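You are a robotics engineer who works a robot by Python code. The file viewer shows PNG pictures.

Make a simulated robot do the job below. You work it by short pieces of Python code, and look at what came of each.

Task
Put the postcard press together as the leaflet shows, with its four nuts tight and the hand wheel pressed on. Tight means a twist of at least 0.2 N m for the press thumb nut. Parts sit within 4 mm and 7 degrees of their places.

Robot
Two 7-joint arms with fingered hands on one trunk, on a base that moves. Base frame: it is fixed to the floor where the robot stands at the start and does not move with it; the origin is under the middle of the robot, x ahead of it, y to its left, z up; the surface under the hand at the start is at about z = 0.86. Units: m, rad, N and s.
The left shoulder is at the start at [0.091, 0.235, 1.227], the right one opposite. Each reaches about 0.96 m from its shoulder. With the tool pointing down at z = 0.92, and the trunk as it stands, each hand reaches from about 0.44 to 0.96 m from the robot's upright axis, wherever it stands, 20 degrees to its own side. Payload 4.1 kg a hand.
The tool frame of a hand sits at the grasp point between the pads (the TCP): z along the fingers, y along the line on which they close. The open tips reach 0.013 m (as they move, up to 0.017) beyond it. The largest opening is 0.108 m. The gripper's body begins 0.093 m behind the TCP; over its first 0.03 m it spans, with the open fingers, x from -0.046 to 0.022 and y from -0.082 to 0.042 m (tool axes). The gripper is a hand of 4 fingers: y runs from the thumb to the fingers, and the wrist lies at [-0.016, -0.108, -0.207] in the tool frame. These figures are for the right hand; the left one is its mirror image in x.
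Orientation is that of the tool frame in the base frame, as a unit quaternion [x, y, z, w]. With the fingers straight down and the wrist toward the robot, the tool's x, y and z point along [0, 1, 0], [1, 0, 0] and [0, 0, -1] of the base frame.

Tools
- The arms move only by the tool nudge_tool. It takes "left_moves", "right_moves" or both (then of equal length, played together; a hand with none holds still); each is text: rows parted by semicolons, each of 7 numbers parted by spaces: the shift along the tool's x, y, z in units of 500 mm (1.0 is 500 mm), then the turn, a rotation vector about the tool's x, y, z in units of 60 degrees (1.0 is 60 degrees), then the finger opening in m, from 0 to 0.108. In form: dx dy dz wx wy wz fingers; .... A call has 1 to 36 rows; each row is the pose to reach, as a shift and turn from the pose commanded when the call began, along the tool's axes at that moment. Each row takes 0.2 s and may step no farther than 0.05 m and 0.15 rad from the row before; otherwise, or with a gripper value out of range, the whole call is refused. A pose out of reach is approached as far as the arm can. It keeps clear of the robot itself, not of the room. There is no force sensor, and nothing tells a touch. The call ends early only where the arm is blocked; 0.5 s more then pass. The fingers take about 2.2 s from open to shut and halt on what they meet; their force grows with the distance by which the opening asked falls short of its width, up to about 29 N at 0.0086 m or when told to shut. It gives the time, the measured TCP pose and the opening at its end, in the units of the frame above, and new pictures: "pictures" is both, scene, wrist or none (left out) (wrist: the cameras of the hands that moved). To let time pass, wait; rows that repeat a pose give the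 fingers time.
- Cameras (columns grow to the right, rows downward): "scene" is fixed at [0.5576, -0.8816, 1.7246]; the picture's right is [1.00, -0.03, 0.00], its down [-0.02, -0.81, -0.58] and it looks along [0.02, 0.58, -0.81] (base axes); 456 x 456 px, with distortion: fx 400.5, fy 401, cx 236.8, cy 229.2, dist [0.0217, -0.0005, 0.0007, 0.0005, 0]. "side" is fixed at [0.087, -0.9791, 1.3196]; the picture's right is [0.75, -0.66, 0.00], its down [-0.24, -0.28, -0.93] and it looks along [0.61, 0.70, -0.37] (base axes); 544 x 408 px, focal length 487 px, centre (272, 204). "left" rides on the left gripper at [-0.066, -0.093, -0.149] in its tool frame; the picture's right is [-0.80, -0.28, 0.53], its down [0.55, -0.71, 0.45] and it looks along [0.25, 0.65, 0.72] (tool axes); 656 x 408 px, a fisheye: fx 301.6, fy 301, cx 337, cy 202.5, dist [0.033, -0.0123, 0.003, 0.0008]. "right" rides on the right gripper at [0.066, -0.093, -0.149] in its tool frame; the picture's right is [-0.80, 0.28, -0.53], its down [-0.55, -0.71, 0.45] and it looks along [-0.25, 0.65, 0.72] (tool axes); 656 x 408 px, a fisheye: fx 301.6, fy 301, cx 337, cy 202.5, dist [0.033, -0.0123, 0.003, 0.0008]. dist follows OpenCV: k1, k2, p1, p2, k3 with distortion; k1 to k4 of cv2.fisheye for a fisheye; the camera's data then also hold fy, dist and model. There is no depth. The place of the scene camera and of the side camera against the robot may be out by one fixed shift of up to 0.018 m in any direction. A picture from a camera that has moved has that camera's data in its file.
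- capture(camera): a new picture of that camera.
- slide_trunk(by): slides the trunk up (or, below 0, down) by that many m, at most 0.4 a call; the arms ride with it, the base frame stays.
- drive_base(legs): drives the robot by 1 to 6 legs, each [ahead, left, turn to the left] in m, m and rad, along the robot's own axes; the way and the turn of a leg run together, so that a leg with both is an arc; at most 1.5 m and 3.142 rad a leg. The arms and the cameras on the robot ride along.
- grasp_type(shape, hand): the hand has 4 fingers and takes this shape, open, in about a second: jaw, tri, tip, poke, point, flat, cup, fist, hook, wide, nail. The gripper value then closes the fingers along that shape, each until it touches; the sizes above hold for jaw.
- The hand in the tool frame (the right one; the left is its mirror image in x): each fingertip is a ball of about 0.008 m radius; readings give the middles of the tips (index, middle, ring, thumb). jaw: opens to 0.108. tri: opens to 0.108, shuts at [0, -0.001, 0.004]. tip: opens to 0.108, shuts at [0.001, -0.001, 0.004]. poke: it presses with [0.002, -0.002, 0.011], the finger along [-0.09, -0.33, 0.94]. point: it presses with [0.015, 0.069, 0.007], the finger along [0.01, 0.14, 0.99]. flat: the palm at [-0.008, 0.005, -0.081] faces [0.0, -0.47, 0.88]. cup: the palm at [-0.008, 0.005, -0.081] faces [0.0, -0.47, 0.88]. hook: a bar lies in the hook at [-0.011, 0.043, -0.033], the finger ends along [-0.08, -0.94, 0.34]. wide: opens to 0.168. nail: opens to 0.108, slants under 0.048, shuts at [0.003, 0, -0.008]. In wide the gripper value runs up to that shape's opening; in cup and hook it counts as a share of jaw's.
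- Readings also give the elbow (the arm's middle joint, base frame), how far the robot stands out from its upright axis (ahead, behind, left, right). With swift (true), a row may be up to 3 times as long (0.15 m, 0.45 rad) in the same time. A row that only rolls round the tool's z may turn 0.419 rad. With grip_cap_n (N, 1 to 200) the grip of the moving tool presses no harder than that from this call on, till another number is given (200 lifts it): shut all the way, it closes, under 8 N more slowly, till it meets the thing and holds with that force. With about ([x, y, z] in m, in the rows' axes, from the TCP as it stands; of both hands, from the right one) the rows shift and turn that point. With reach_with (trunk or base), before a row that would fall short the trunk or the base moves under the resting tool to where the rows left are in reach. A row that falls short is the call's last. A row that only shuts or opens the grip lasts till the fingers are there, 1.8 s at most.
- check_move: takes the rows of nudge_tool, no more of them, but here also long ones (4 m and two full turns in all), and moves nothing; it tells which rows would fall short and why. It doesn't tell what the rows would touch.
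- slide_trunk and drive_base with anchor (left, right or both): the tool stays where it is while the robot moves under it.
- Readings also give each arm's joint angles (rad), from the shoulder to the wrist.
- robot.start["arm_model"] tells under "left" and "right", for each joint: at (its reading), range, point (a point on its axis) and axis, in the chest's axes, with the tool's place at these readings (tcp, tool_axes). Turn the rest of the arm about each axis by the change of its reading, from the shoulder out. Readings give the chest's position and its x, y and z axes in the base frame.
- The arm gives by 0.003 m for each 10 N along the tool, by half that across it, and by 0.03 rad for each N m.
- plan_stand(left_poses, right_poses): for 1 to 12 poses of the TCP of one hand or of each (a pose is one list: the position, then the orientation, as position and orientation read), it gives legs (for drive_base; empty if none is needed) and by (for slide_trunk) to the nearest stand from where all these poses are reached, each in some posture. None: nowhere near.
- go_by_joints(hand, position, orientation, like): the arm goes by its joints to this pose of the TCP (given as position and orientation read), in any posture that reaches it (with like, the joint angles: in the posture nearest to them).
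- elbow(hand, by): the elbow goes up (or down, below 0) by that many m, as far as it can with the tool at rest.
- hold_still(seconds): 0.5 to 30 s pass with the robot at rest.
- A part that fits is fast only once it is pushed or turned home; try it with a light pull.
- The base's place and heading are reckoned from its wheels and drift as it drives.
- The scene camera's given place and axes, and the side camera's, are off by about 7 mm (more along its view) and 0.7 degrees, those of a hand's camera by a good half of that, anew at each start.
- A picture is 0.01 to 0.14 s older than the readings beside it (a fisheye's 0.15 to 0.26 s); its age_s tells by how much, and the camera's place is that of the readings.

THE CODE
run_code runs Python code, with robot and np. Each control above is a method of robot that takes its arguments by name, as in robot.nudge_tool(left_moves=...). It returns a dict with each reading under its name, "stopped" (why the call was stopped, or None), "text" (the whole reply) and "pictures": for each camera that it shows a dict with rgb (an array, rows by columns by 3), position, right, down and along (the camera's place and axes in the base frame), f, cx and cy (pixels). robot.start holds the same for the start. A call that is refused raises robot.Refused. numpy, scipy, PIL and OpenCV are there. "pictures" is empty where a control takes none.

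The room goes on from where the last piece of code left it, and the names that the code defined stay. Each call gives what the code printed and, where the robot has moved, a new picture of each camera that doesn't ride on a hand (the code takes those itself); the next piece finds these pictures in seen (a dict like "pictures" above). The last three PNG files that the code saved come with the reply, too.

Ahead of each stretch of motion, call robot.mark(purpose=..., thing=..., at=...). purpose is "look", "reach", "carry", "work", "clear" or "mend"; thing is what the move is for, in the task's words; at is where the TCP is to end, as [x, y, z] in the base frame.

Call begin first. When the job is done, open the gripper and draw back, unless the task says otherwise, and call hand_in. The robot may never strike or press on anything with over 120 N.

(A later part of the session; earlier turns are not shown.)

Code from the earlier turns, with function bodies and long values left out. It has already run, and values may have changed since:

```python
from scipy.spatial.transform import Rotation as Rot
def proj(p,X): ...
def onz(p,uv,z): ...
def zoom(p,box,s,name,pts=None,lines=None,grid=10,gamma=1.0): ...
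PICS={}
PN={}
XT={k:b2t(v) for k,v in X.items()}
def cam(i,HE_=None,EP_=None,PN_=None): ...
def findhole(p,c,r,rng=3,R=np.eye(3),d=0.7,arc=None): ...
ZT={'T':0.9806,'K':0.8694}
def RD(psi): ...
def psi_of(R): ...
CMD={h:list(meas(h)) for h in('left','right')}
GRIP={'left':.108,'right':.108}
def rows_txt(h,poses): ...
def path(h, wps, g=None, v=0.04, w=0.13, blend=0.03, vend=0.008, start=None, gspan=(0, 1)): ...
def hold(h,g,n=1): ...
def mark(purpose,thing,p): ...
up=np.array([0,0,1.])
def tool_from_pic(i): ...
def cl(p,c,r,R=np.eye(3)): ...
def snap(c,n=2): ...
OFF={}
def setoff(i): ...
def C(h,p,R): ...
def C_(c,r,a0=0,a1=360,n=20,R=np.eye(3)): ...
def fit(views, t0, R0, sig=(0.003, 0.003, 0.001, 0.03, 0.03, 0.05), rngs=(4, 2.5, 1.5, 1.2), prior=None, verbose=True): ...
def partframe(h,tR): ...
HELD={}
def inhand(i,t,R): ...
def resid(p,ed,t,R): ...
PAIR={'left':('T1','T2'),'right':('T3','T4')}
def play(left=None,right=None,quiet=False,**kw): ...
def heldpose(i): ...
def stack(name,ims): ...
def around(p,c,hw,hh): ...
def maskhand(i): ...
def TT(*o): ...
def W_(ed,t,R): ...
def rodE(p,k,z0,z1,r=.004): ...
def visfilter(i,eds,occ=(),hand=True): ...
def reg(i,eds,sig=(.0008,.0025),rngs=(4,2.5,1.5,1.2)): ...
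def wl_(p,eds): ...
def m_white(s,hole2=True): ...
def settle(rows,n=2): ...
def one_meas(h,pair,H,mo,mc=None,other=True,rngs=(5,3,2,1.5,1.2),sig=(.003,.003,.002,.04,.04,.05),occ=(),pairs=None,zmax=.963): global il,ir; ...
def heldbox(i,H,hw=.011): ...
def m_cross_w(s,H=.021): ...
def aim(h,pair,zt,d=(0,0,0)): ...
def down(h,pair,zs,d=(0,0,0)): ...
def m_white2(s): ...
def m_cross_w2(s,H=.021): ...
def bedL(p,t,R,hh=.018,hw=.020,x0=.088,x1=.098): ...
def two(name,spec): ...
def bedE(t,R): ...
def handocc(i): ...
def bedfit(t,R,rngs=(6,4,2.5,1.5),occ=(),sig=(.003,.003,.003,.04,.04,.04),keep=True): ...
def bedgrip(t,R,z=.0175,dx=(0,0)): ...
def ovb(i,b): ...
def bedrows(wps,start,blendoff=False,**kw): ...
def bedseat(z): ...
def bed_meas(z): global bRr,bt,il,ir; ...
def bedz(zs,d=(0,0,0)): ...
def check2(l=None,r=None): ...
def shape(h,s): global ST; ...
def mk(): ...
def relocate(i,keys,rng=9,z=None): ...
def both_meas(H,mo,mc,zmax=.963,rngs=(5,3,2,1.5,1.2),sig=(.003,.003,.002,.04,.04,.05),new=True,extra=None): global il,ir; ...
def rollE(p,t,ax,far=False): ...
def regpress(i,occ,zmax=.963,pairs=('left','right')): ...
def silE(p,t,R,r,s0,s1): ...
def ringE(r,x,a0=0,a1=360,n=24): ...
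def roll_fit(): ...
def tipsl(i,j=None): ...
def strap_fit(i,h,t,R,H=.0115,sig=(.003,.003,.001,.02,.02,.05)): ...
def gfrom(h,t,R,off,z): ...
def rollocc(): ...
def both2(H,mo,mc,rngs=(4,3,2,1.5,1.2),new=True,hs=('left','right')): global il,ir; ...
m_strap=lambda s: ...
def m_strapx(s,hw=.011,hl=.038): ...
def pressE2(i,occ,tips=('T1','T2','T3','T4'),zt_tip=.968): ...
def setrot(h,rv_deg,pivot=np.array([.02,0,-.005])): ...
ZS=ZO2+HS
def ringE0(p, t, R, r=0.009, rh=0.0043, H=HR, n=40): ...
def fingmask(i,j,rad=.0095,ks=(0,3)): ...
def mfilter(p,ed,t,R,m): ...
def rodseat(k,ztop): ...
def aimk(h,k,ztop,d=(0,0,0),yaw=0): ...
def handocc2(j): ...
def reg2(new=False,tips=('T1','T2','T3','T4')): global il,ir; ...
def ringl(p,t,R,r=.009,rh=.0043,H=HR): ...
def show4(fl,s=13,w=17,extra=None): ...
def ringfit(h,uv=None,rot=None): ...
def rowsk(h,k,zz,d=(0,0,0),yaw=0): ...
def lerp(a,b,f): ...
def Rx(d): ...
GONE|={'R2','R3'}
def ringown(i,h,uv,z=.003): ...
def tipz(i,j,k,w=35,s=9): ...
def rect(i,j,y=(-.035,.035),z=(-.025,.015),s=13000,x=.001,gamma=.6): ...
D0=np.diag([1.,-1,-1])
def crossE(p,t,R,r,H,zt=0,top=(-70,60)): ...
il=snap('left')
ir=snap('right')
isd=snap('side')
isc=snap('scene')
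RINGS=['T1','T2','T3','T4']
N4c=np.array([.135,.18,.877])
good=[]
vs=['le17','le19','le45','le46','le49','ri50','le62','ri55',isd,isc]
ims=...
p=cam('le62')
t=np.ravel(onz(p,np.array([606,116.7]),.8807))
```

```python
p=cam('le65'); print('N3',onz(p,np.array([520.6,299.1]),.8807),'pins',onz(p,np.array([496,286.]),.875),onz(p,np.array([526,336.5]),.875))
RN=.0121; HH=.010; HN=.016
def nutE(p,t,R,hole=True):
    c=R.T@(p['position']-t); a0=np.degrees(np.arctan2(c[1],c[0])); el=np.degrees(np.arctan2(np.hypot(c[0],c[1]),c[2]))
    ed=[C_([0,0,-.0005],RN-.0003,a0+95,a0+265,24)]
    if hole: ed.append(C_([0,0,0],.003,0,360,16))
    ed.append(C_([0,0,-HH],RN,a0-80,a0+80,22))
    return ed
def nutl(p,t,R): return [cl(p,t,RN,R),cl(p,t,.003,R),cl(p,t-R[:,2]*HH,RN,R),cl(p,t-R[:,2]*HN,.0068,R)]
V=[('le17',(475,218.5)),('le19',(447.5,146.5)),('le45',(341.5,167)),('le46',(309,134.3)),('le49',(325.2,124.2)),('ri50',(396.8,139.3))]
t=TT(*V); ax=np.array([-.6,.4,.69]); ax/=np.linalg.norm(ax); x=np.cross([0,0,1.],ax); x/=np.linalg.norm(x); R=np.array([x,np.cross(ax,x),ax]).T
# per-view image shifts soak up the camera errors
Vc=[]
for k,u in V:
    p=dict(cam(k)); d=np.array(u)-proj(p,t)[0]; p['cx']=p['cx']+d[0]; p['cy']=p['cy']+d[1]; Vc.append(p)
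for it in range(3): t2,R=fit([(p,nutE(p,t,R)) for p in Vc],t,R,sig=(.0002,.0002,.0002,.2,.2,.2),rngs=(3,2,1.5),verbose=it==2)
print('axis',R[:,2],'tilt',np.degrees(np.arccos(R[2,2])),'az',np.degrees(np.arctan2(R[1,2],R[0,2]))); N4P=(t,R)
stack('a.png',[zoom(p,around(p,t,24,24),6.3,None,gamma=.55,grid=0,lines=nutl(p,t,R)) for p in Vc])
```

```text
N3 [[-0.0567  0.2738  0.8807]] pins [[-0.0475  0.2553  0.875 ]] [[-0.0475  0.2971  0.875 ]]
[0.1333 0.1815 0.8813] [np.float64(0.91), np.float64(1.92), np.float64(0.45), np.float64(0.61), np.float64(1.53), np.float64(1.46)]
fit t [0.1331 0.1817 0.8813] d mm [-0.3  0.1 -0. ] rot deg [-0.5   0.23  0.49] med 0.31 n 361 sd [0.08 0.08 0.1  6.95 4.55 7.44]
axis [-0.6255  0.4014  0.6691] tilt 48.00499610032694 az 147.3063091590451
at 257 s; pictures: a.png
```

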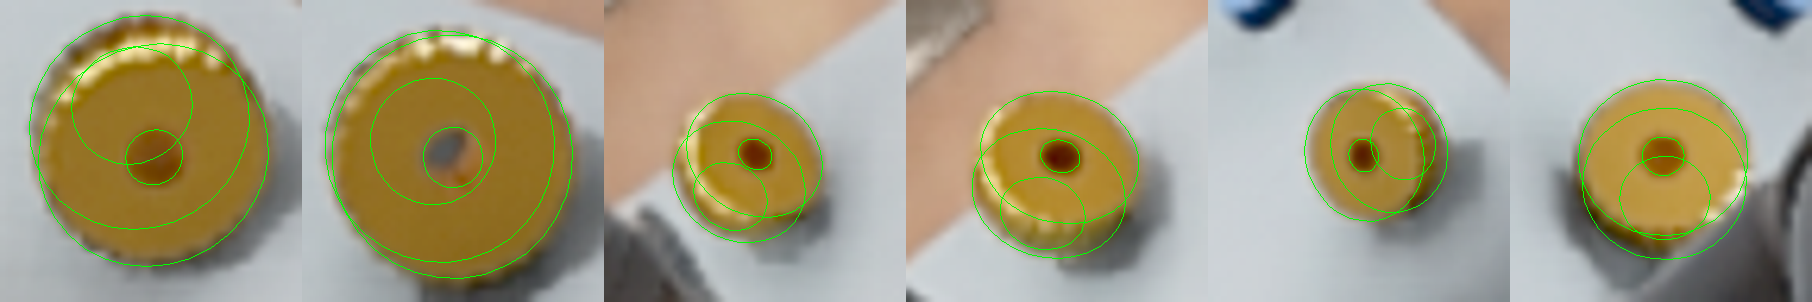

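```python
def rows_long(h,poses):
    # rows relative to the commanded pose
    return rows_txt(h,poses)
def sweep(kl,kr,angs,z=1.0):
    l=[(np.r_[XT[kl][:2],z],RD(a-180),.03) for a in angs]; r=[(np.r_[XT[kr][:2],z],RD(a),.03) for a in angs]
    print(kl,kr,angs); return check2(l,r)
for kl,kr in(('T2','T3'),('T1','T4')):
    sweep(kl,kr,[90,110,130,150,170,190,210,230]); sweep(kl,kr,[90,70,50,30,10,-10,-30,-50])
```

```text
T2 T3 [90, 110, 130, 150, 170, 190, 210, 230]
left hand would fall short: row 8 (row 8: the arm would meet the robot's body; short by 0.0 m and 0.332 rad; another posture of the arm reaches the last pose; with reach_with the robot looks for a place from which the rows are in reach)
right hand would fall short: row 8 (row 8: the arm would meet the other arm; short by 0.0 m and 0.279 rad; another posture of the arm reaches the last pose; with reach_with the robot looks for a place from which the rows are in reach)
T2 T3 [90, 70, 50, 30, 10, -10, -30, -50]
every row is in reach
T1 T4 [90, 110, 130, 150, 170, 190, 210, 230]
every row is in reach
T1 T4 [90, 70, 50, 30, 10, -10, -30, -50]
every row is in reach
at 257 s; pictures: scene, side
```

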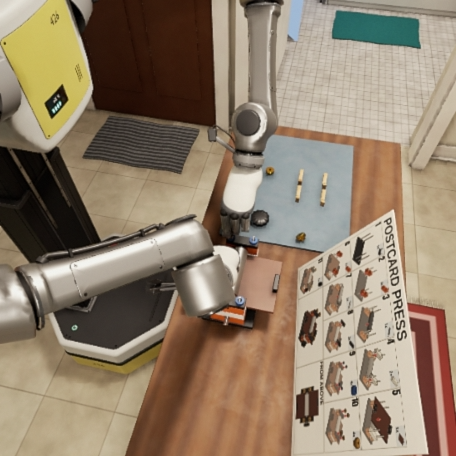

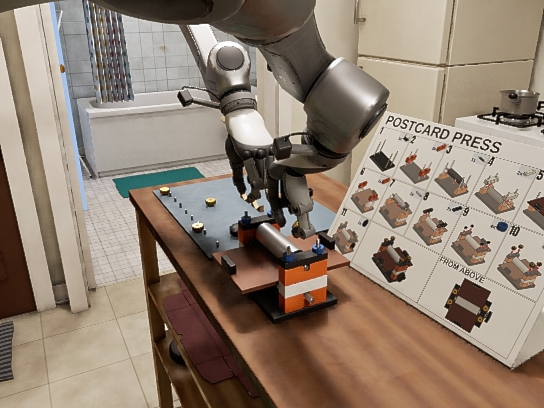

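```python
def rows_txt(h,poses):
    p0,R0=CMD[h]; out=[]; wp=np.zeros(3)
    for p,R,g in poses:
        d=R0.T@(p-p0)/0.5; w=Rot.from_matrix(R0.T@R).as_rotvec(); a=np.linalg.norm(w)
        if a>1.5:
            w2=w*(1-2*np.pi/a)
            if np.linalg.norm(w2-wp)<np.linalg.norm(w-wp): w=w2
        wp=w; out.append(' '.join('%.6f'%v for v in (*d,*(w/np.radians(60))))+' %.4f'%g)
    return '; '.join(out)
XT['N3']=np.array([-.0567,.2738,.8807])
pN2=np.r_[XT['N2'][:2],.925]; pN3=np.r_[XT['N3'][:2],.925]
rl=path('left',[(np.array([-.01,.2,1.012]),RD(-90)),(pN2+[0,-.02,.04],RD(-90)),(pN2,RD(-90))],g=.06,v=.04,blend=.03)
rr=hold('right',GRIP['right'],2)+path('right',[(np.array([-.01,.08,1.02]),RD(45)),(np.array([-.025,.2,1.0]),RD(15)),(pN3+[0.004,-.004,.025],RD(8)),(pN3,RD(8))],g=.06,v=.042,blend=.025)
n=max(len(rl),len(rr)); rl=settle(rl,n-len(rl)); rr=settle(rr,n-len(rr))
for i in range(0,n,2): print(i,rl[i][0].round(3),round(psi_of(rl[i][1])),rr[i][0].round(3),round(psi_of(rr[i][1])))
if check2(rl,rr):
    mark('reach','thumb nuts',np.r_[XT['N2'][:2],.8815]); play(left=rl,right=rr,grip_cap_n=200)
    shape('left','tri'); shape('right','tri')
    il=snap('left'); ir=snap('right')
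    a=relocate(il,['N2','N3'],rng=7); b=relocate(ir,['N3','N2'],rng=7); setoff(il); setoff(ir)
    stack('a.png',[zoom(cam(i),around(cam(i),x,60,55),7.5,None,lines=nutl(cam(i),x,np.eye(3)),gamma=.7,grid=10) for i,x in((il,a['N2']),(ir,b['N3']))])
    stack('b.png',[zoom(cam(i),(0,0,656,408),1.4,None,grid=50) for i in (il,ir)])
```

```text
0 [-0.024  0.099  1.008] -91 [-0.029 -0.075  1.008] 89
2 [-0.015  0.161  1.01 ] -90 [-0.028 -0.065  1.009] 86
4 [-0.004  0.233  1.003] -90 [-0.023 -0.023  1.012] 75
6 [0.008 0.304 0.984] -90 [-0.017  0.027  1.016] 60
8 [0.019 0.368 0.965] -90 [-0.011  0.077  1.019] 46
10 [0.021 0.393 0.935] -90 [-0.017  0.134  1.011] 32
12 [0.021 0.398 0.925] -90 [-0.024  0.191  1.001] 17
14 [0.021 0.398 0.925] -90 [-0.043  0.246  0.967] 10
16 [0.021 0.398 0.925] -90 [-0.055  0.272  0.936] 8
every row is in reach
left p [0.0218 0.3963 0.9263] psi -90.0 zax [-0.0015 -0.0042 -1.    ] err mm [ 0.8 -1.7  1.3] deg [-0.24  0.09 -0.03] w 0.0588 q [ 1.47  1.   -2.19  1.62 -0.19  0.46  1.27] stop None
right p [-0.057   0.2731  0.9231] psi 8.1 zax [-0.0038  0.005  -1.    ] err mm [-0.3 -0.7 -1.9] deg [0.29 0.22 0.11] w 0.0596 q [ 1.03  0.44 -1.58  2.08  0.32 -1.59  1.78] stop None
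N2 [0.0177 0.4048 0.8808] d mm [-3.3  6.8  0. ] sc 4.8
N3 [-0.0576  0.2727  0.8807] d mm [-0.9 -1.1  0. ] sc 20.8
N3 [-0.0557  0.2726  0.8807] d mm [ 1.  -1.2  0. ] sc 8.0
N2 [0.0301 0.401  0.8808] d mm [9.1 3.1 0. ] sc 7.9
le77 true [0.02   0.3964 0.9247] cmd-true mm [1.  1.6 0.3] deg(tool) [ 0.22  0.27 -0.14]
ri70 true [-0.0576  0.274   0.923 ] cmd-true mm [ 0.9 -0.2  2. ] deg(tool) [-0.03 -0.21  0.  ]
at 263 s; pictures: scene, side, a.png, b.png
```

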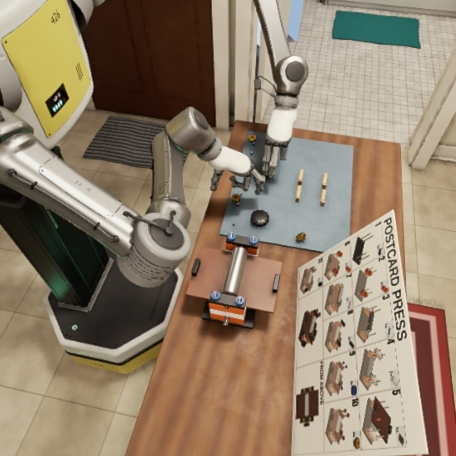

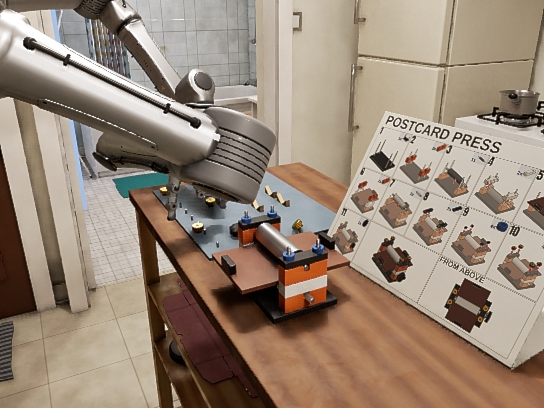

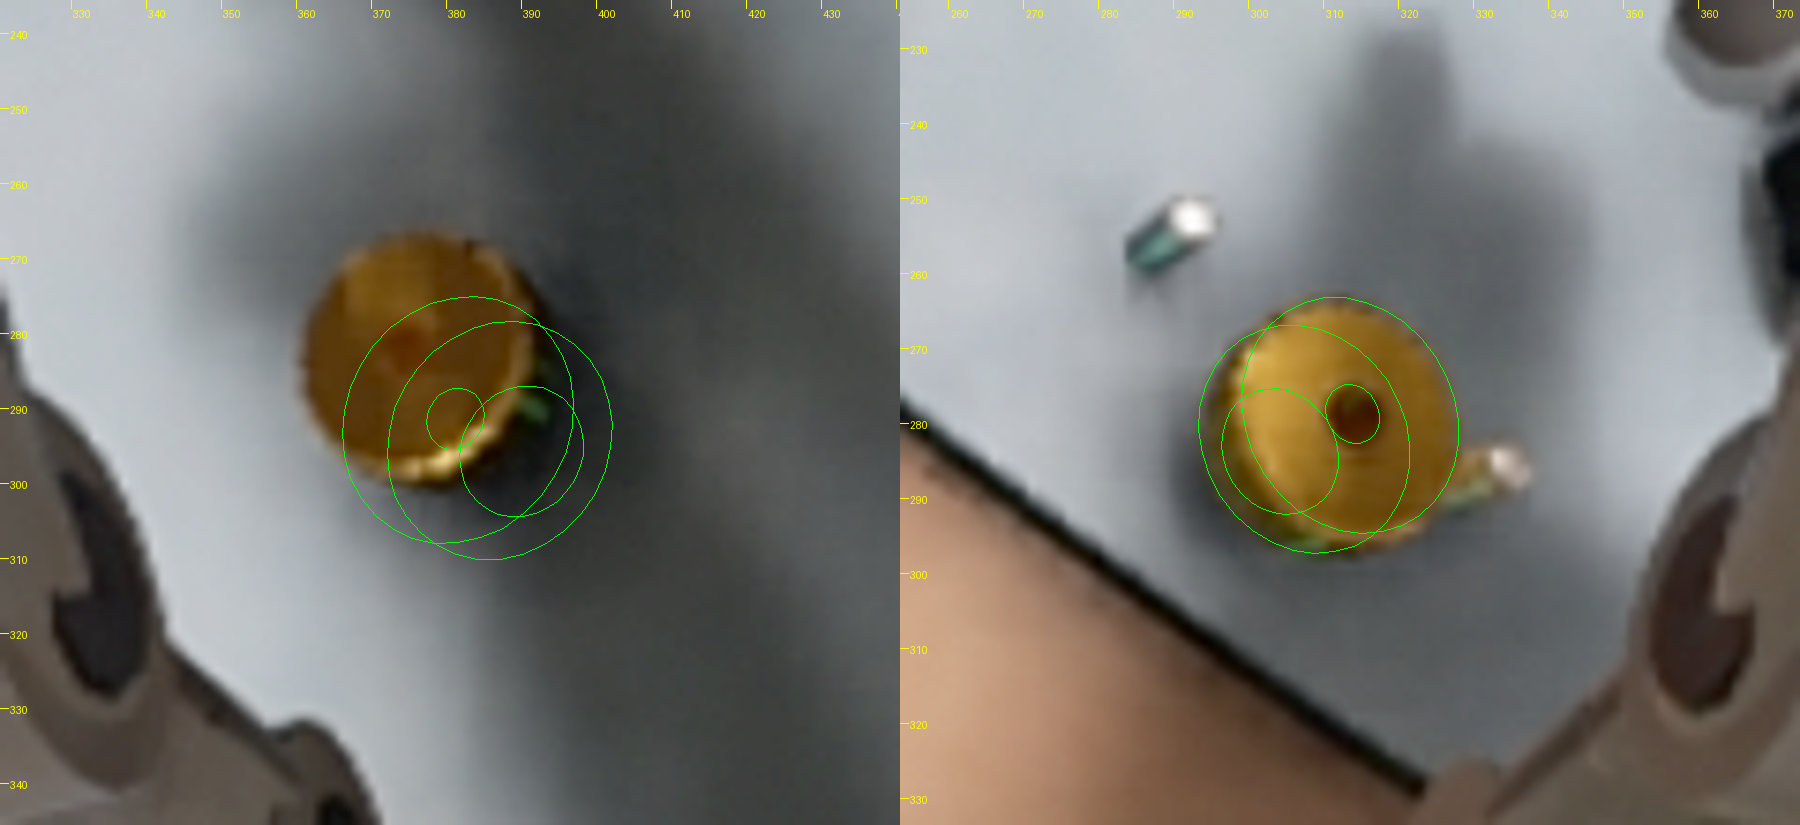

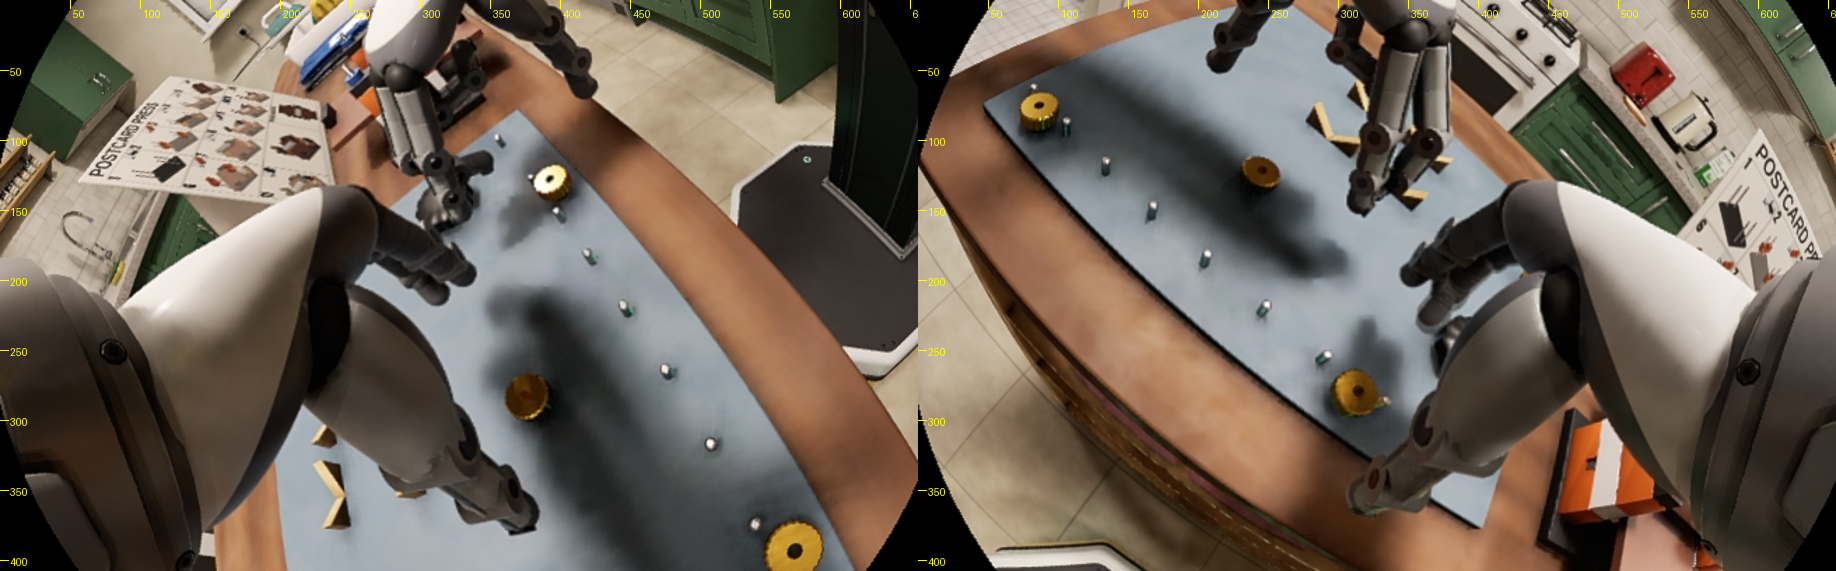

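```python
NP={}; ims=[]
for h,i,uv in(('left',il,(374.7,282)),('right',ir,(314,278.7))):
    p=cam(i); t=np.ravel(onz(p,np.array(uv),.8807)); t,R=fit([(p,nutE(p,t,np.eye(3)))],t,np.eye(3),sig=(.002,.002,.0001,.001,.001,.001),rngs=(2.5,1.5)); NP[h]=t
    ims.append(zoom(p,around(p,t,40,35),9,None,lines=nutl(p,t,np.eye(3)),gamma=.7,grid=10))
stack('b.png',ims)
NR={'left':RD(-90),'right':RD(8)}; rows={}
for h in('left','right'):
    R=NR[h]; p=np.r_[NP[h][:2],.8812]-R[:,1]*.0018; cp,cR=C(h,p,R); p0=CMD[h][0]
    fz=[.04,.1,.2,.34,.5,.68,.84,.95,1,1]; gs=[.098,.088,.078,.068,.058,.048,.038,.031,.031,.031]
    rows[h]=[(np.r_[p0[:2]+(cp-p0)[:2]*min(1,f*2.2),p0[2]+(cp[2]-p0[2])*f],cR,g) for f,g in zip(fz,gs)]+[(cp,cR,0.)]*2
play(left=rows['left'],right=rows['right'],grip_cap_n=10)
il=snap('left'); ir=snap('right'); ims=[]
for i,h in((il,'left'),(ir,'right')):
    p=cam(i); tp,tR=tool_from_pic(i); print(h,PICS[i]['tips'][[0,1,3]].tolist(),tp)
    ims.append(zoom(p,around(p,tp,45,50),10,None,gamma=.6,grid=10,lines=nutl(p,NP[h],np.eye(3))))
stack('a.png',ims)
```

```text
fit t [0.0193 0.3958 0.8807] d mm [-0.1  0.1 -0. ] rot deg [-0. -0. -0.] med 0.25 n 57 sd [0.12 0.13 0.1  0.06 0.06 0.06]
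fit t [-0.0557  0.2723  0.8807] d mm [-0.  -0.3 -0. ] rot deg [-0. -0. -0.] med 0.25 n 60 sd [0.13 0.11 0.1  0.06 0.06 0.06]
left p [0.0205 0.3988 0.8829] psi -90.0 zax [ 0.0033  0.0064 -1.    ] err mm [ 0.2 -0.3  1.4] deg [ 0.15  0.09 -0.17] w 0.0181 q [ 1.38  0.96 -2.17  1.56 -0.19  0.43  1.23] stop None
right p [-0.0564  0.2691  0.8844] psi 8.0 zax [-0.0001 -0.0072 -1.    ] err mm [ 0.2 -2.7  1.2] deg [-0.21  0.07  0.03] w 0.0161 q [ 0.99  0.42 -1.64  2.    0.26 -1.53  1.78] stop None
left [[-0.009, 0.0151, 0.0038], [0.0085, 0.0148, 0.0043], [0.0006, -0.0181, 0.0034]] [0.0188 0.3985 0.8831]
right [[0.0093, 0.0159, 0.0052], [-0.0093, 0.0143, 0.0038], [-0.0013, -0.0191, 0.0033]] [-0.058   0.2717  0.8823]
at 267 s; pictures: scene, side, b.png, a.png
```

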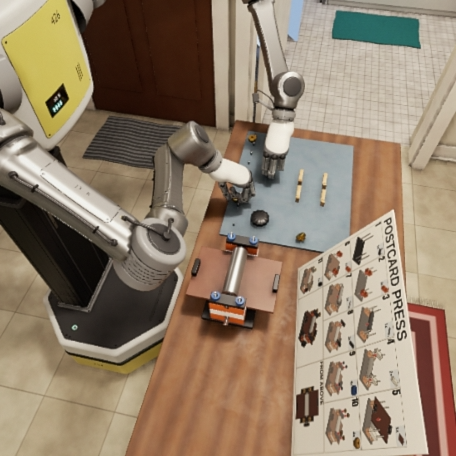

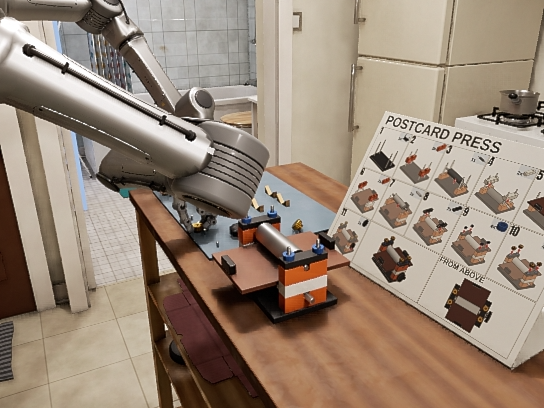

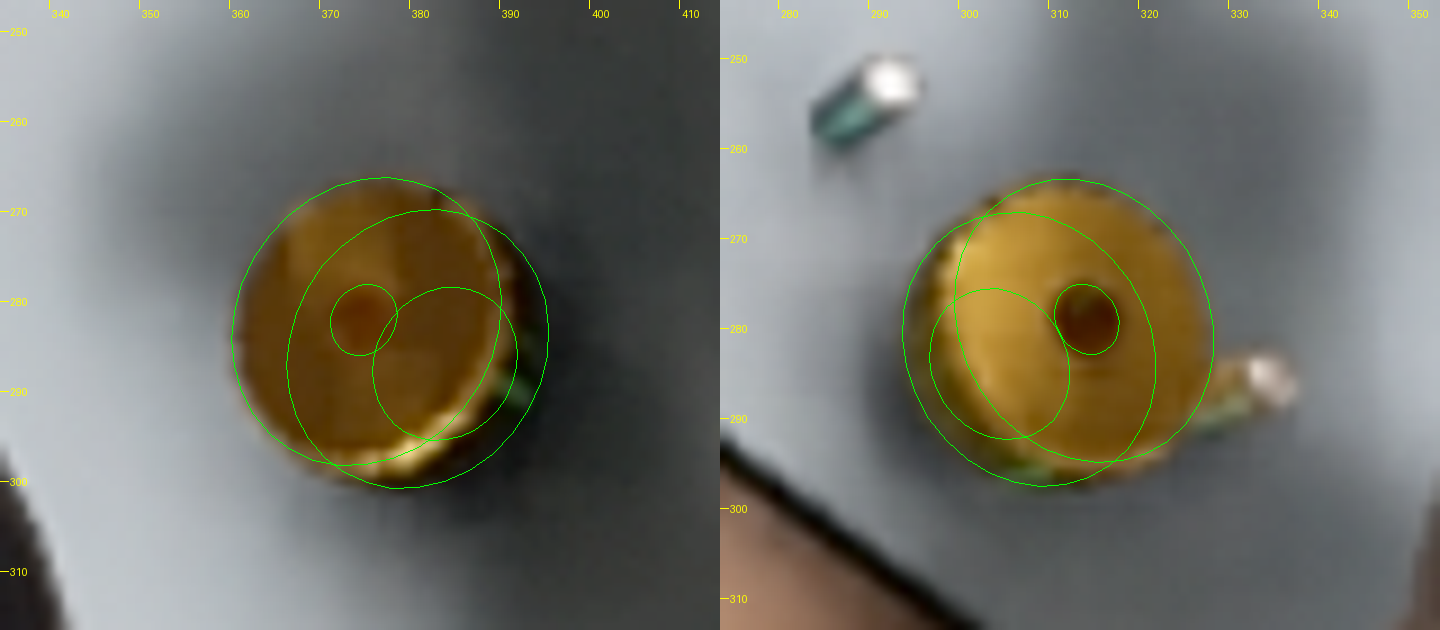

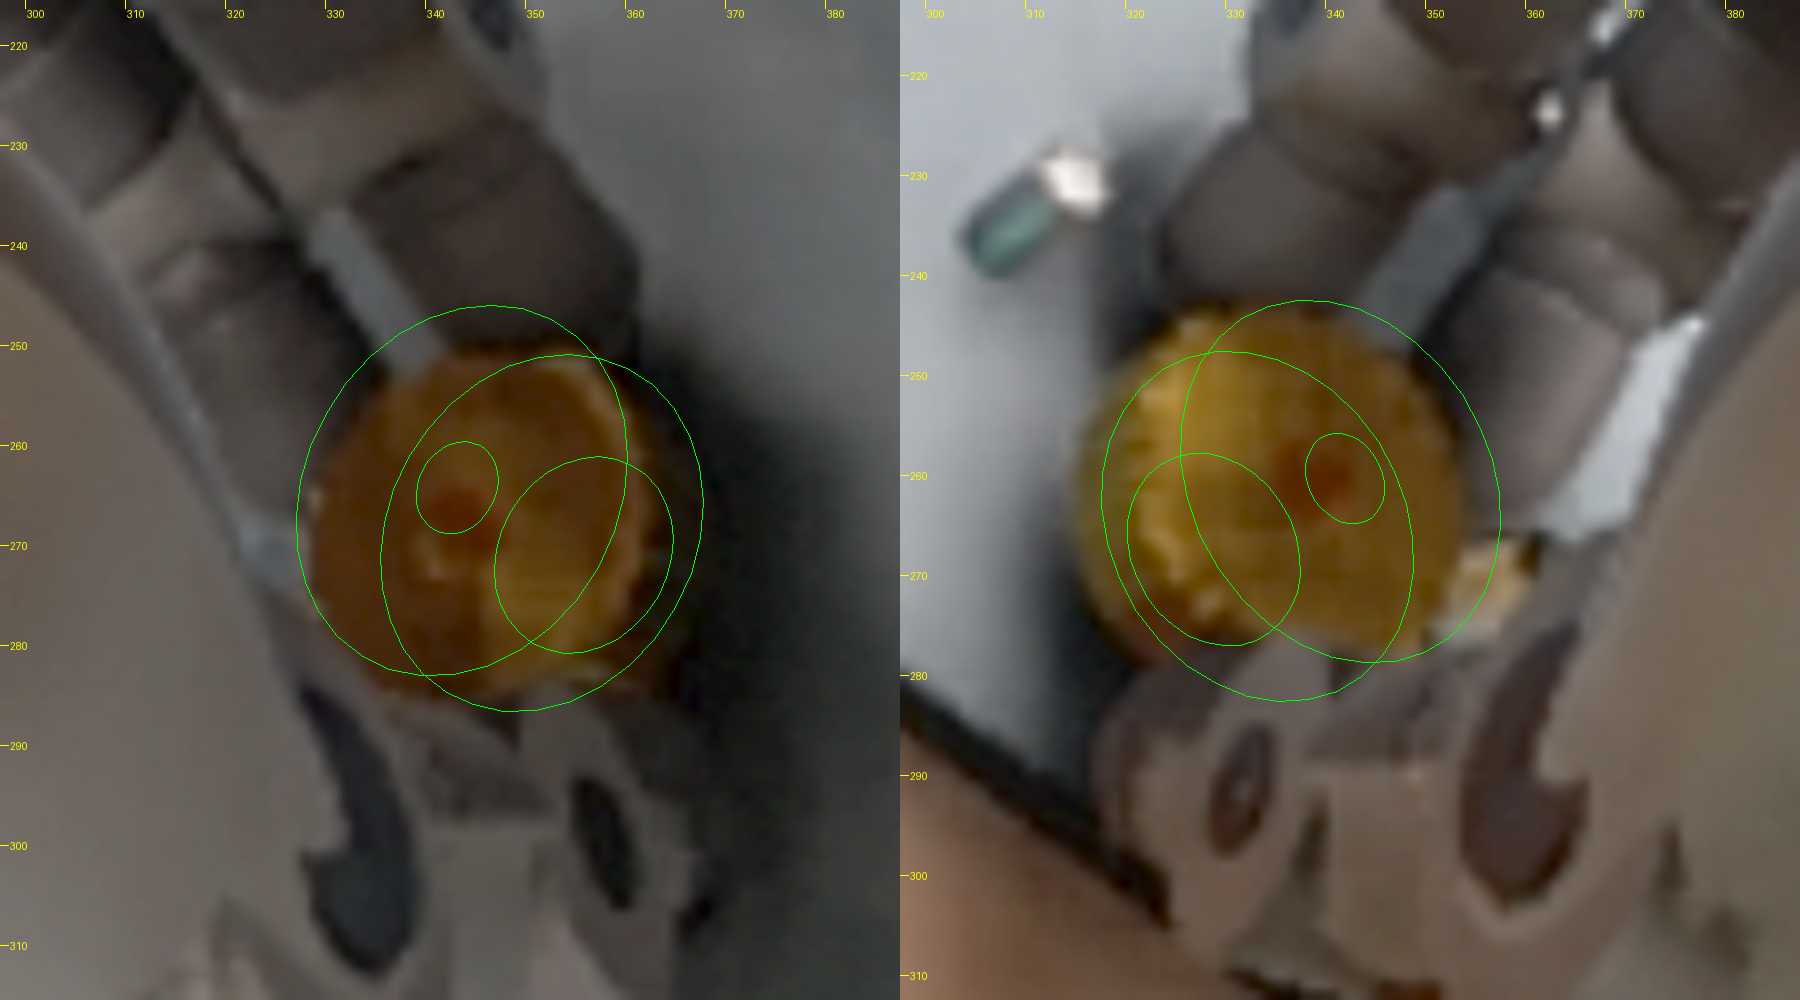

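```python
for h,t in(('left',[0,.0008,.0022]),('right',[.0012,.002,.0018])): HELD[h]=(np.array(t),D0.T@partframe(h,D0))
OFF['left']=(np.array([.0012,.001,0.001]),np.eye(3)); OFF['right']=(np.array([.0004,.002,.0012]),np.eye(3))
ZH=ZT['T']+HN+.006; GONE|={'N2','N3'}
pl,Rl=aimk('left','T1',ZH); pr,Rr=aimk('right','T4',ZH)
cl_,cr_=CMD['left'],CMD['right']
rr=path('right',[(cr_[0]+[0,0,.04],None),(np.array([-.015,.2,1.015]),RD(22)),(np.array([.01,.05,1.03]),RD(58)),(pr+[0,.012,.016],Rr),(pr,Rr)],v=.04,blend=.02)
rl=hold('left',0,3)+path('left',[(cl_[0]+[0,0,.04],None),(np.array([.0,.27,1.015]),None),(pl+[0.0,.04,.018],Rl),(pl,Rl)],v=.03,blend=.025)
n=max(len(rl),len(rr))+2; rl=settle(rl,n-len(rl)); rr=settle(rr,n-len(rr))
for i in range(0,n,2): print(i,rl[i][0].round(3),round(psi_of(rl[i][1])),rr[i][0].round(3),round(psi_of(rr[i][1])))
if check2(rl,rr):
    mark('carry','thumb nuts',np.r_[XT['T1'][:2],.995]); play(left=rl,right=rr,grip_cap_n=8)
    il=snap('left'); ir=snap('right')
    stack('b.png',[zoom(cam(il),(250,90,450,345),4.4,None,gamma=.55,grid=20),zoom(cam(ir),(220,70,420,325),4.4,None,gamma=.55,grid=20)])
```

```text
0 [0.02  0.399 0.882] -90 [-0.057  0.272  0.9  ] 8
2 [0.02  0.399 0.882] -90 [-0.043  0.248  0.953] 13
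4 [0.019 0.392 0.922] -90 [-0.018  0.204  1.008] 21
6 [0.012 0.349 0.958] -90 [-0.006  0.147  1.02 ] 35
8 [0.005 0.301 0.992] -90 [0.004 0.089 1.026] 49
10 [-0.004  0.251  1.016] -90 [0.012 0.032 1.029] 63
12 [-0.014  0.193  1.02 ] -90 [ 0.018 -0.019  1.025] 77
14 [-0.025  0.136  1.022] -91 [ 0.022 -0.058  1.021] 87
16 [-0.028  0.093  1.011] -91 [ 0.023 -0.076  1.006] 89
18 [-0.028  0.082  1.006] -91 [ 0.023 -0.076  1.006] 89
every row is in reach
left p [-0.0267  0.0807  1.0079] psi -90.7 zax [-0.002  -0.0002 -1.    ] err mm [ 0.9 -1.5  2. ] deg [-0.01  0.11 -0.11] w 0.0162 q [ 1.82  0.42 -2.19  1.67 -0.01  0.15  1.71] stop None
right p [ 0.0236 -0.0774  1.0062] psi 89.4 zax [-0.0015 -0.0042 -1.    ] err mm [ 0.5 -1.1  0.5] deg [-0.24  0.09  0.  ] w 0.0155 q [ 1.24  1.3  -1.45  1.82  2.17 -0.85 -1.1 ] stop None
at 272 s; pictures: scene, side, b.png
```

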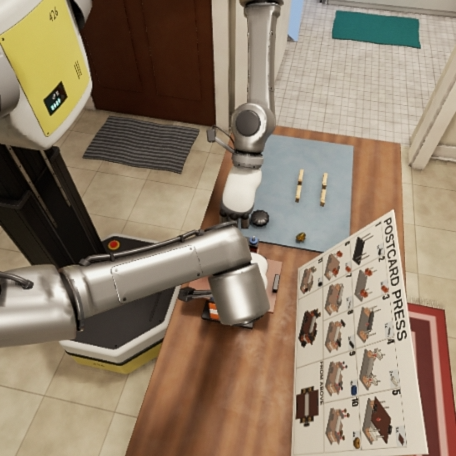

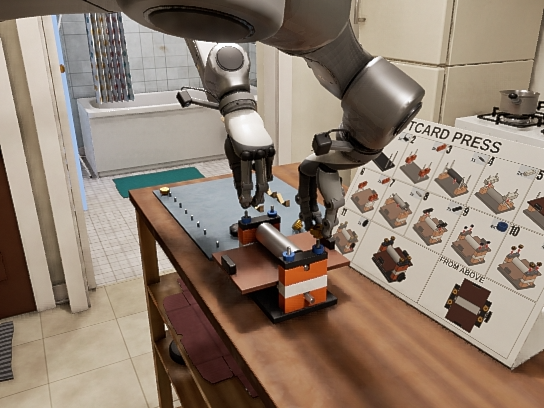

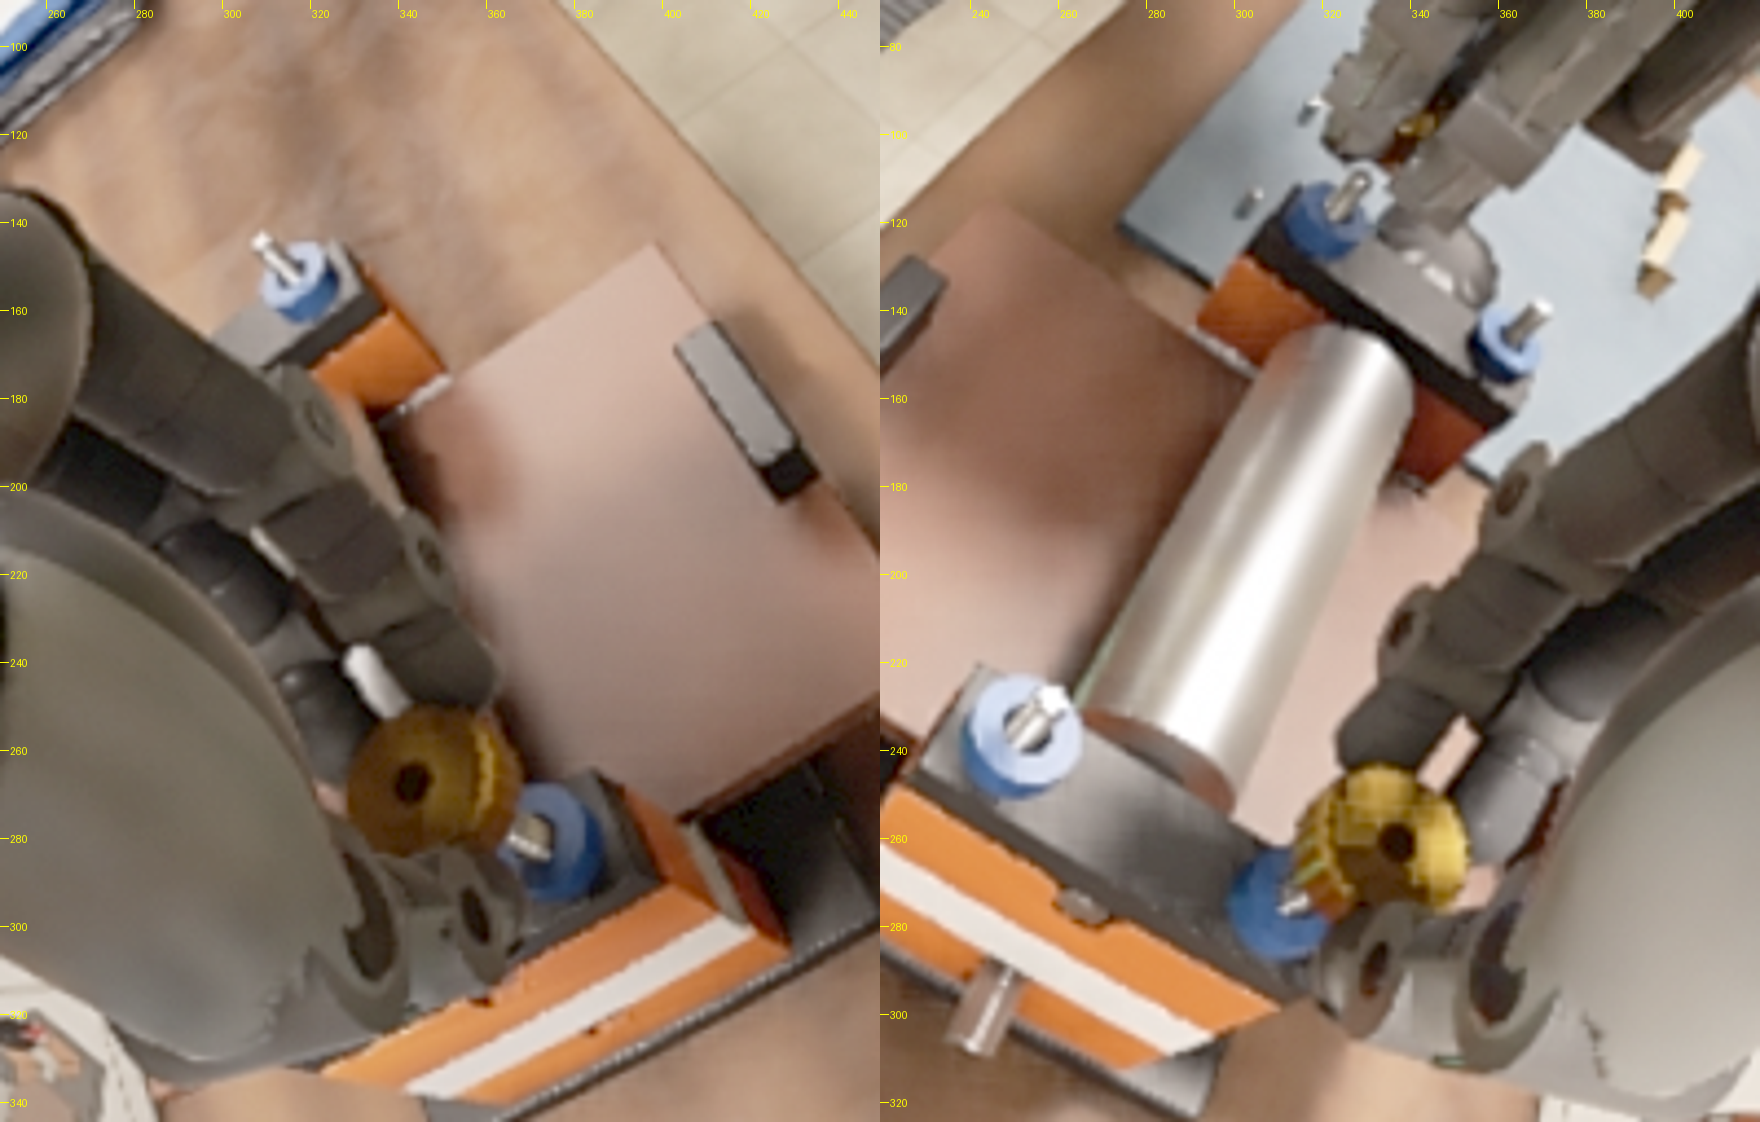

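```python
ZR=ZS+.0078; NUTS={}
def nutocc(t,R): 
    a=np.linspace(0,2*np.pi,16,endpoint=False); return np.vstack([t+np.stack([RN*np.cos(a),RN*np.sin(a),z+0*a],1)@R.T for z in(0,-HH)])
def ringocc(k,z1=None): 
    a=np.linspace(0,2*np.pi,16,endpoint=False); return np.vstack([np.stack([XT[k][0]+.0088*np.cos(a),XT[k][1]+.0088*np.sin(a),z+0*a],1) for z in(ZS,ZR)])
def tipocc(k):
    a=np.linspace(0,2*np.pi,12,endpoint=False); return np.vstack([np.stack([XT[k][0]+.003*np.cos(a),XT[k][1]+.003*np.sin(a),z+0*a],1) for z in(ZR,ZT['T'])])
def pressE3(i,occ):
    p=cam(i); on=[nutocc(np.r_[XT[k][:2],z],np.eye(3)) for k,z in NUTS.items()]
    out=pressE2(i,list(occ)+on+[ringocc(k) for k in RINGS]+[tipocc(k) for k in RINGS],tips=())
    for k in RINGS:
        c=np.r_[XT[k][:2],ZR]; v=p['position']-c; a0=np.degrees(np.arctan2(v[1],v[0]))
        e=W_([C_([0,0,0],.0089,a0+90,a0+270,20),C_([0,0,-.0078],.0089,a0-85,a0+85,20)],c,np.eye(3))
        out+=visfilter(i,e,list(occ)+on+[tipocc(k)])
        if k not in NUTS: out+=visfilter(i,rodE(p,k,.970,.979,.0028),list(occ)+on)
    return out
def reg3(new=False,held=('left','right')):
    global il,ir
    if new: il=snap('left'); ir=snap('right')
    PN.pop(il,None); PN.pop(ir,None); out={}
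    for i,j in((il,ir),(ir,il)):
        occ=[handocc(j)]+[nutocc(*heldpose(x)) for x in(il,ir) if PICS[x]['cam'] in held]
        eds=pressE3(i,occ); reg(i,eds); setoff(i); out[i]=eds
    return out
def nutfit(h,zin=None,sig=(.002,.002,.0003,.06,.06,.001)):
    i=il if h=='left' else ir; p=cam(i); t,R=heldpose(i); tp,tR=tool_from_pic(i)
    uv,sc,_=findhole(p,t,.003,3,R); t=np.ravel(onz(p,uv,t[2] if zin is None else tp[2]-zin))
    for it in range(2):
        ed=mfilter(p,nutE(p,t,R),t,R,fingmask(i,i,.008,ks=(3,))); t,R=fit([(p,ed)],t,R,sig=sig,rngs=(2,1.5,1.2),verbose=False)
    inhand(i,t,R); k=min(PAIR[h],key=lambda k:np.linalg.norm(XT[k][:2]-t[:2]))
    print(h,k,'top',t[2].round(4),'top-rod mm',((t-XT[k])[:2]*1000).round(1),'bottom - tip mm',((t-R[:,2]*HN-XT[k])*1000).round(1),'tilt',np.degrees(R[:2,2]).round(1),resid(p,ed,t,R))
def shownuts(eds):
    ims=[]
    for i in(il,ir):
        p=cam(i); t,R=heldpose(i); u=proj(p,t)[0].round().astype(int); box=(u[0]-45,u[1]-140,u[0]+75,u[1]+50) if i==il else (u[0]-115,u[1]-160,u[0]+45,u[1]+40)
        ims.append(zoom(p,box,6,None,lines=wl_(p,eds[i])+nutl(p,t,R),gamma=.6,grid=20))
    stack('a.png',ims)
eds=reg3(); nutfit('left',.0024); nutfit('right',.0018); shownuts(eds)
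```

```text
reg le79 [1.29 1.15 1.41 1.11 0.35 1.25] [-0.8, 0.25, 0.6, 0.45, -0.5, 1.3, 0.1, 0.2, 0.2, -0.15, -0.4, None, -0.55, -0.55, 0.0, 0.7, -1.1, 0.5, 0.55, -1.1, 0.0, -0.2, -0.1, -1.45, 0.25]
le79 true [-0.0286  0.0811  1.0046] cmd-true mm [0.9 1.2 1.3] deg(tool) [ 0.11  0.26 -0.28]
reg ri72 [-1.27  1.63  0.43 -0.64  1.61  0.65] [0.4, 0.25, 0.0, -0.2, -0.6, -0.8, -0.6, 0.0, 0.4, 0.2, -0.1, 0.0, -0.35, -0.3, 0.0, -0.1, 0.8, 0.8, 1.4, 0.2, -0.1, -0.15, 0.3, 0.15, -0.7, 0.4, 0.15, -0.25, 0.25]
ri72 true [ 0.0227 -0.08    1.0045] cmd-true mm [0.4 3.6 1.2] deg(tool) [-0.09 -0.07 -0.09]
in tool [1.1 0.7 2.4] rot [ 0.79 -2.47 -0.01]
left T1 top 1.0021 top-rod mm [ 1.4 -0.1] bottom - tip mm [ 0.6 -0.3  5.5] tilt [2.7 0.9] [0.05, -0.1, 0.1]
in tool [3.1 0.3 1.9] rot [ 0.26  4.   -0.  ]
right T4 top 1.0026 top-rod mm [-1.8 -3.3] bottom - tip mm [-0.7 -3.4  5.9] tilt [-3.9  0.4] [0.2, -0.2, 0.4]
at 272 s; pictures: a.png
```

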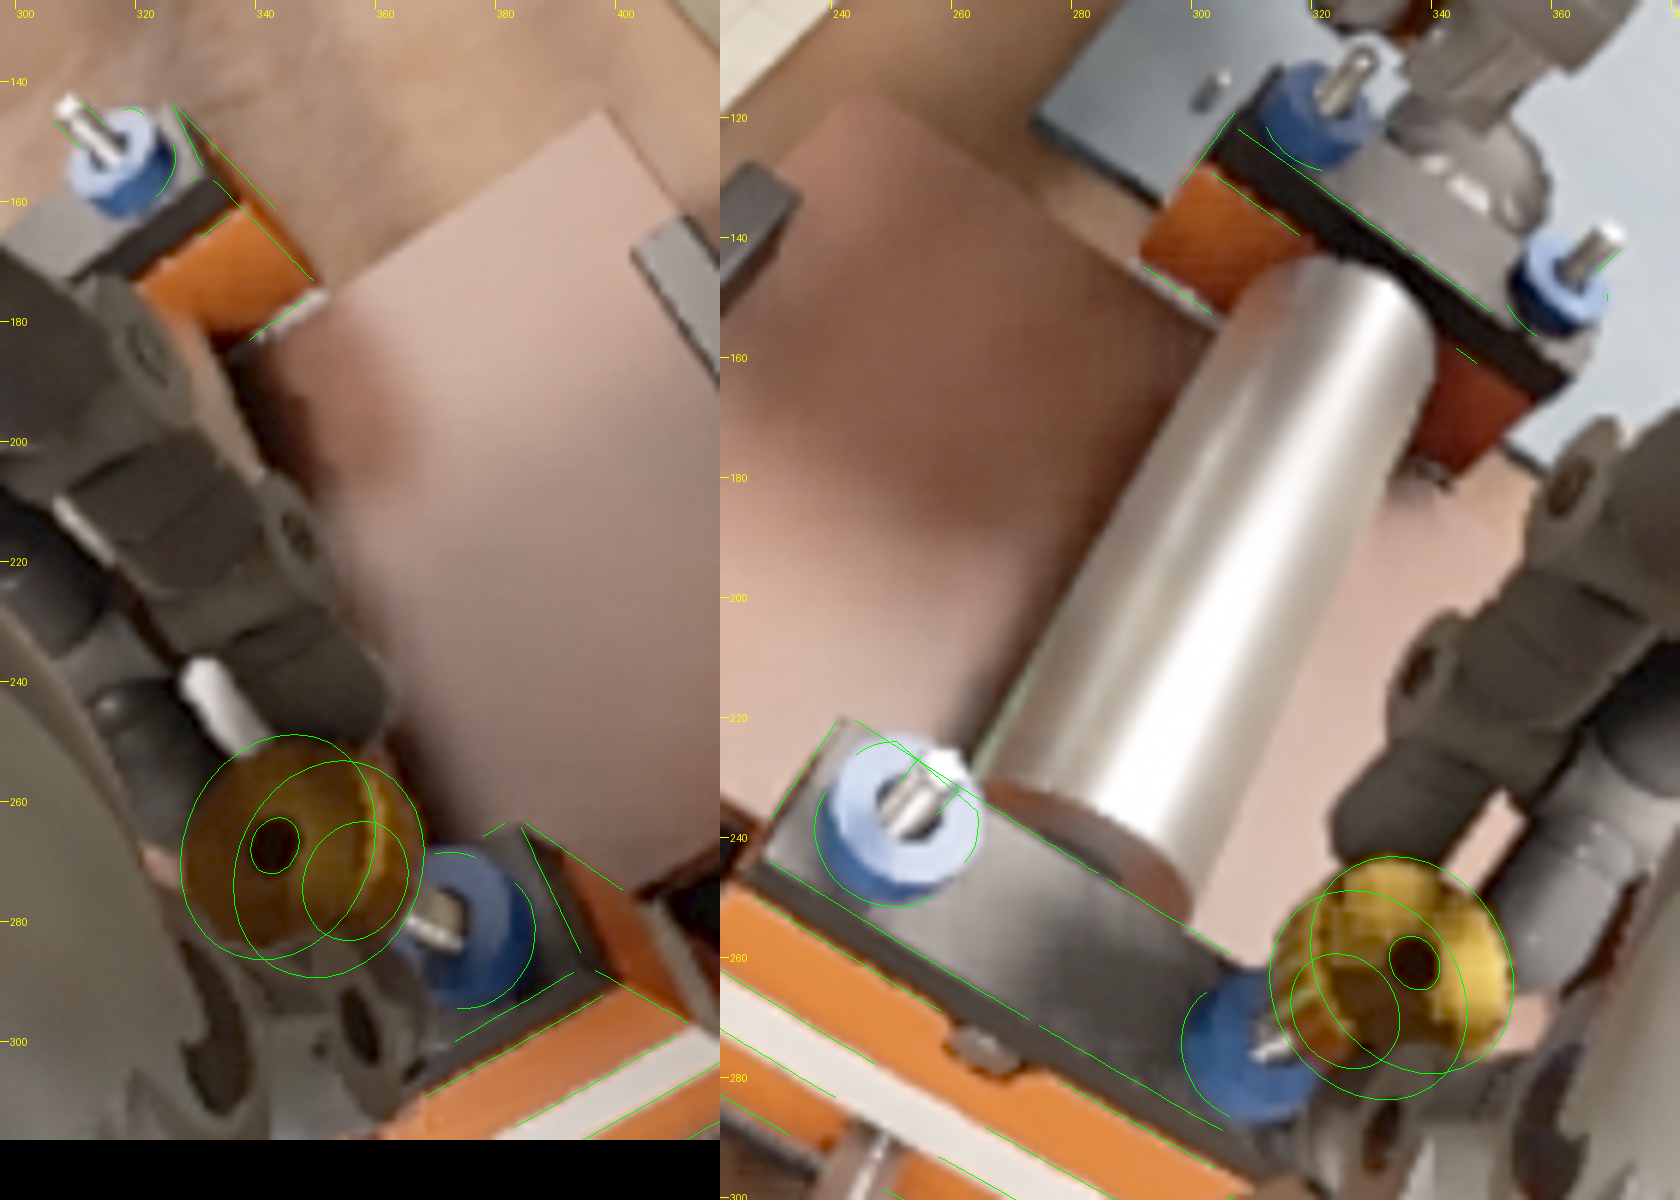

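```python
print(PICS[il]['tips'][[0,1,3]].tolist(),PICS[ir]['tips'][[0,1,3]].tolist())
nutfit('left',.0027); nutfit('right',.0024)
setrot('left',[.4,-1.5,0],pivot=np.array([0,0,-.006])); setrot('right',[0,2.3,0],pivot=np.array([0,0,-.006]))
KN={'left':'T1','right':'T4'}; z0=ZT['T']+HN
zz=[z0+.005,z0+.004,z0+.002,z0,z0-.002,z0-.002]
play(left=rowsk('left','T1',zz),right=rowsk('right','T4',zz))
eds=reg3(True); nutfit('left'); nutfit('right'); shownuts(eds)
```

```text
[[-0.0099, 0.0144, 0.0038], [0.0105, 0.0145, 0.0047], [0.0006, -0.0181, 0.0034]] [[0.0095, 0.0149, 0.0045], [-0.0088, 0.0124, 0.0036], [-0.0013, -0.0191, 0.0033]]
in tool [1.3 0.9 2.7] rot [ 1.41 -2.58 -0.02]
left T1 top 1.0018 top-rod mm [ 1.5 -0.3] bottom - tip mm [ 0.7 -0.7  5.2] tilt [2.9 1.5] [0.05, -0.1, 0.1]
in tool [2.9 0.6 2.5] rot [ 0.15  4.36 -0.01]
right T4 top 1.002 top-rod mm [-1.7 -3. ] bottom - tip mm [-0.5 -3.1  5.4] tilt [-4.3  0.3] [0.1, -0.15, 0.1]
left [ 1.41 -2.58 -0.02] -> [0.4, -1.5, 0] [0.0012 0.001  0.0027]
right [ 0.15  4.36 -0.01] -> [0, 2.3, 0] [0.0027 0.0006 0.0024]
left p [-0.0292  0.0825  1.0007] psi -90.7 zax [ 0.025   0.0108 -0.9996] err mm [-0.1 -0.   2. ] deg [ 0.14  0.34 -0.41] w 0.0185 q [ 1.82  0.42 -2.2   1.69 -0.03  0.1   1.7 ] stop None
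right p [ 0.0247 -0.0724  0.999 ] psi 89.5 zax [-0.0382 -0.0003 -0.9993] err mm [0.1 0.9 0.8] deg [-0.12 -0.04  0.03] w 0.0156 q [ 1.23  1.26 -1.44  1.78  2.19 -0.88 -1.11] stop None
reg le80 [ 1.11  0.3   1.61  2.98 -0.51  1.44] [-0.9, -0.1, 0.3, 0.8, -0.3, 0.3, 0.2, 0.45, -0.1, -0.3, -0.3, None, -0.5, 0.15, 0.6, -1.1, 0.6, 0.6, 0.1, -0.1, -0.2, -1.2, 1.0]
le80 true [-0.0314  0.0823  0.9981] cmd-true mm [2.3 0.3 0.5] deg(tool) [ 0.12  0.3  -0.48]
reg ri73 [-1.15  0.56  1.35 -1.39 -0.96 -2.  ] [0.6, 0.05, 0.15, -0.3, -0.2, 0.2, 0.1, 0.7, 0.4, 0.2, -0.4, 0.0, -0.3, -0.3, -0.15, 0.0, 0.8, 0.8, 1.15, 0.05, 0.1, 0.1, -0.1, 0.2, -0.7, 0.35, 0.3, 0.4, 0.45]
ri73 true [ 0.0239 -0.0745  0.9968] cmd-true mm [0.7 1.2 1.4] deg(tool) [-0.    0.01 -0.07]
in tool [1.6 1.2 2.8] rot [ 0.91 -4.38 -0.01]
left T1 top 0.9954 top-rod mm [-0.9  0.7] bottom - tip mm [-1.7  0.6 -1.3] tilt [2.9 0.5] [0.25, -0.2, 0.1]
in tool [2.5 1.5 2.4] rot [ 2.2   4.49 -0.04]
right T4 top 0.9945 top-rod mm [-0.2  3.4] bottom - tip mm [ 0.4  2.8 -2.1] tilt [-2.2  2.1] [0.0, -0.15, 0.0]
at 274 s; pictures: scene, side, a.png
```

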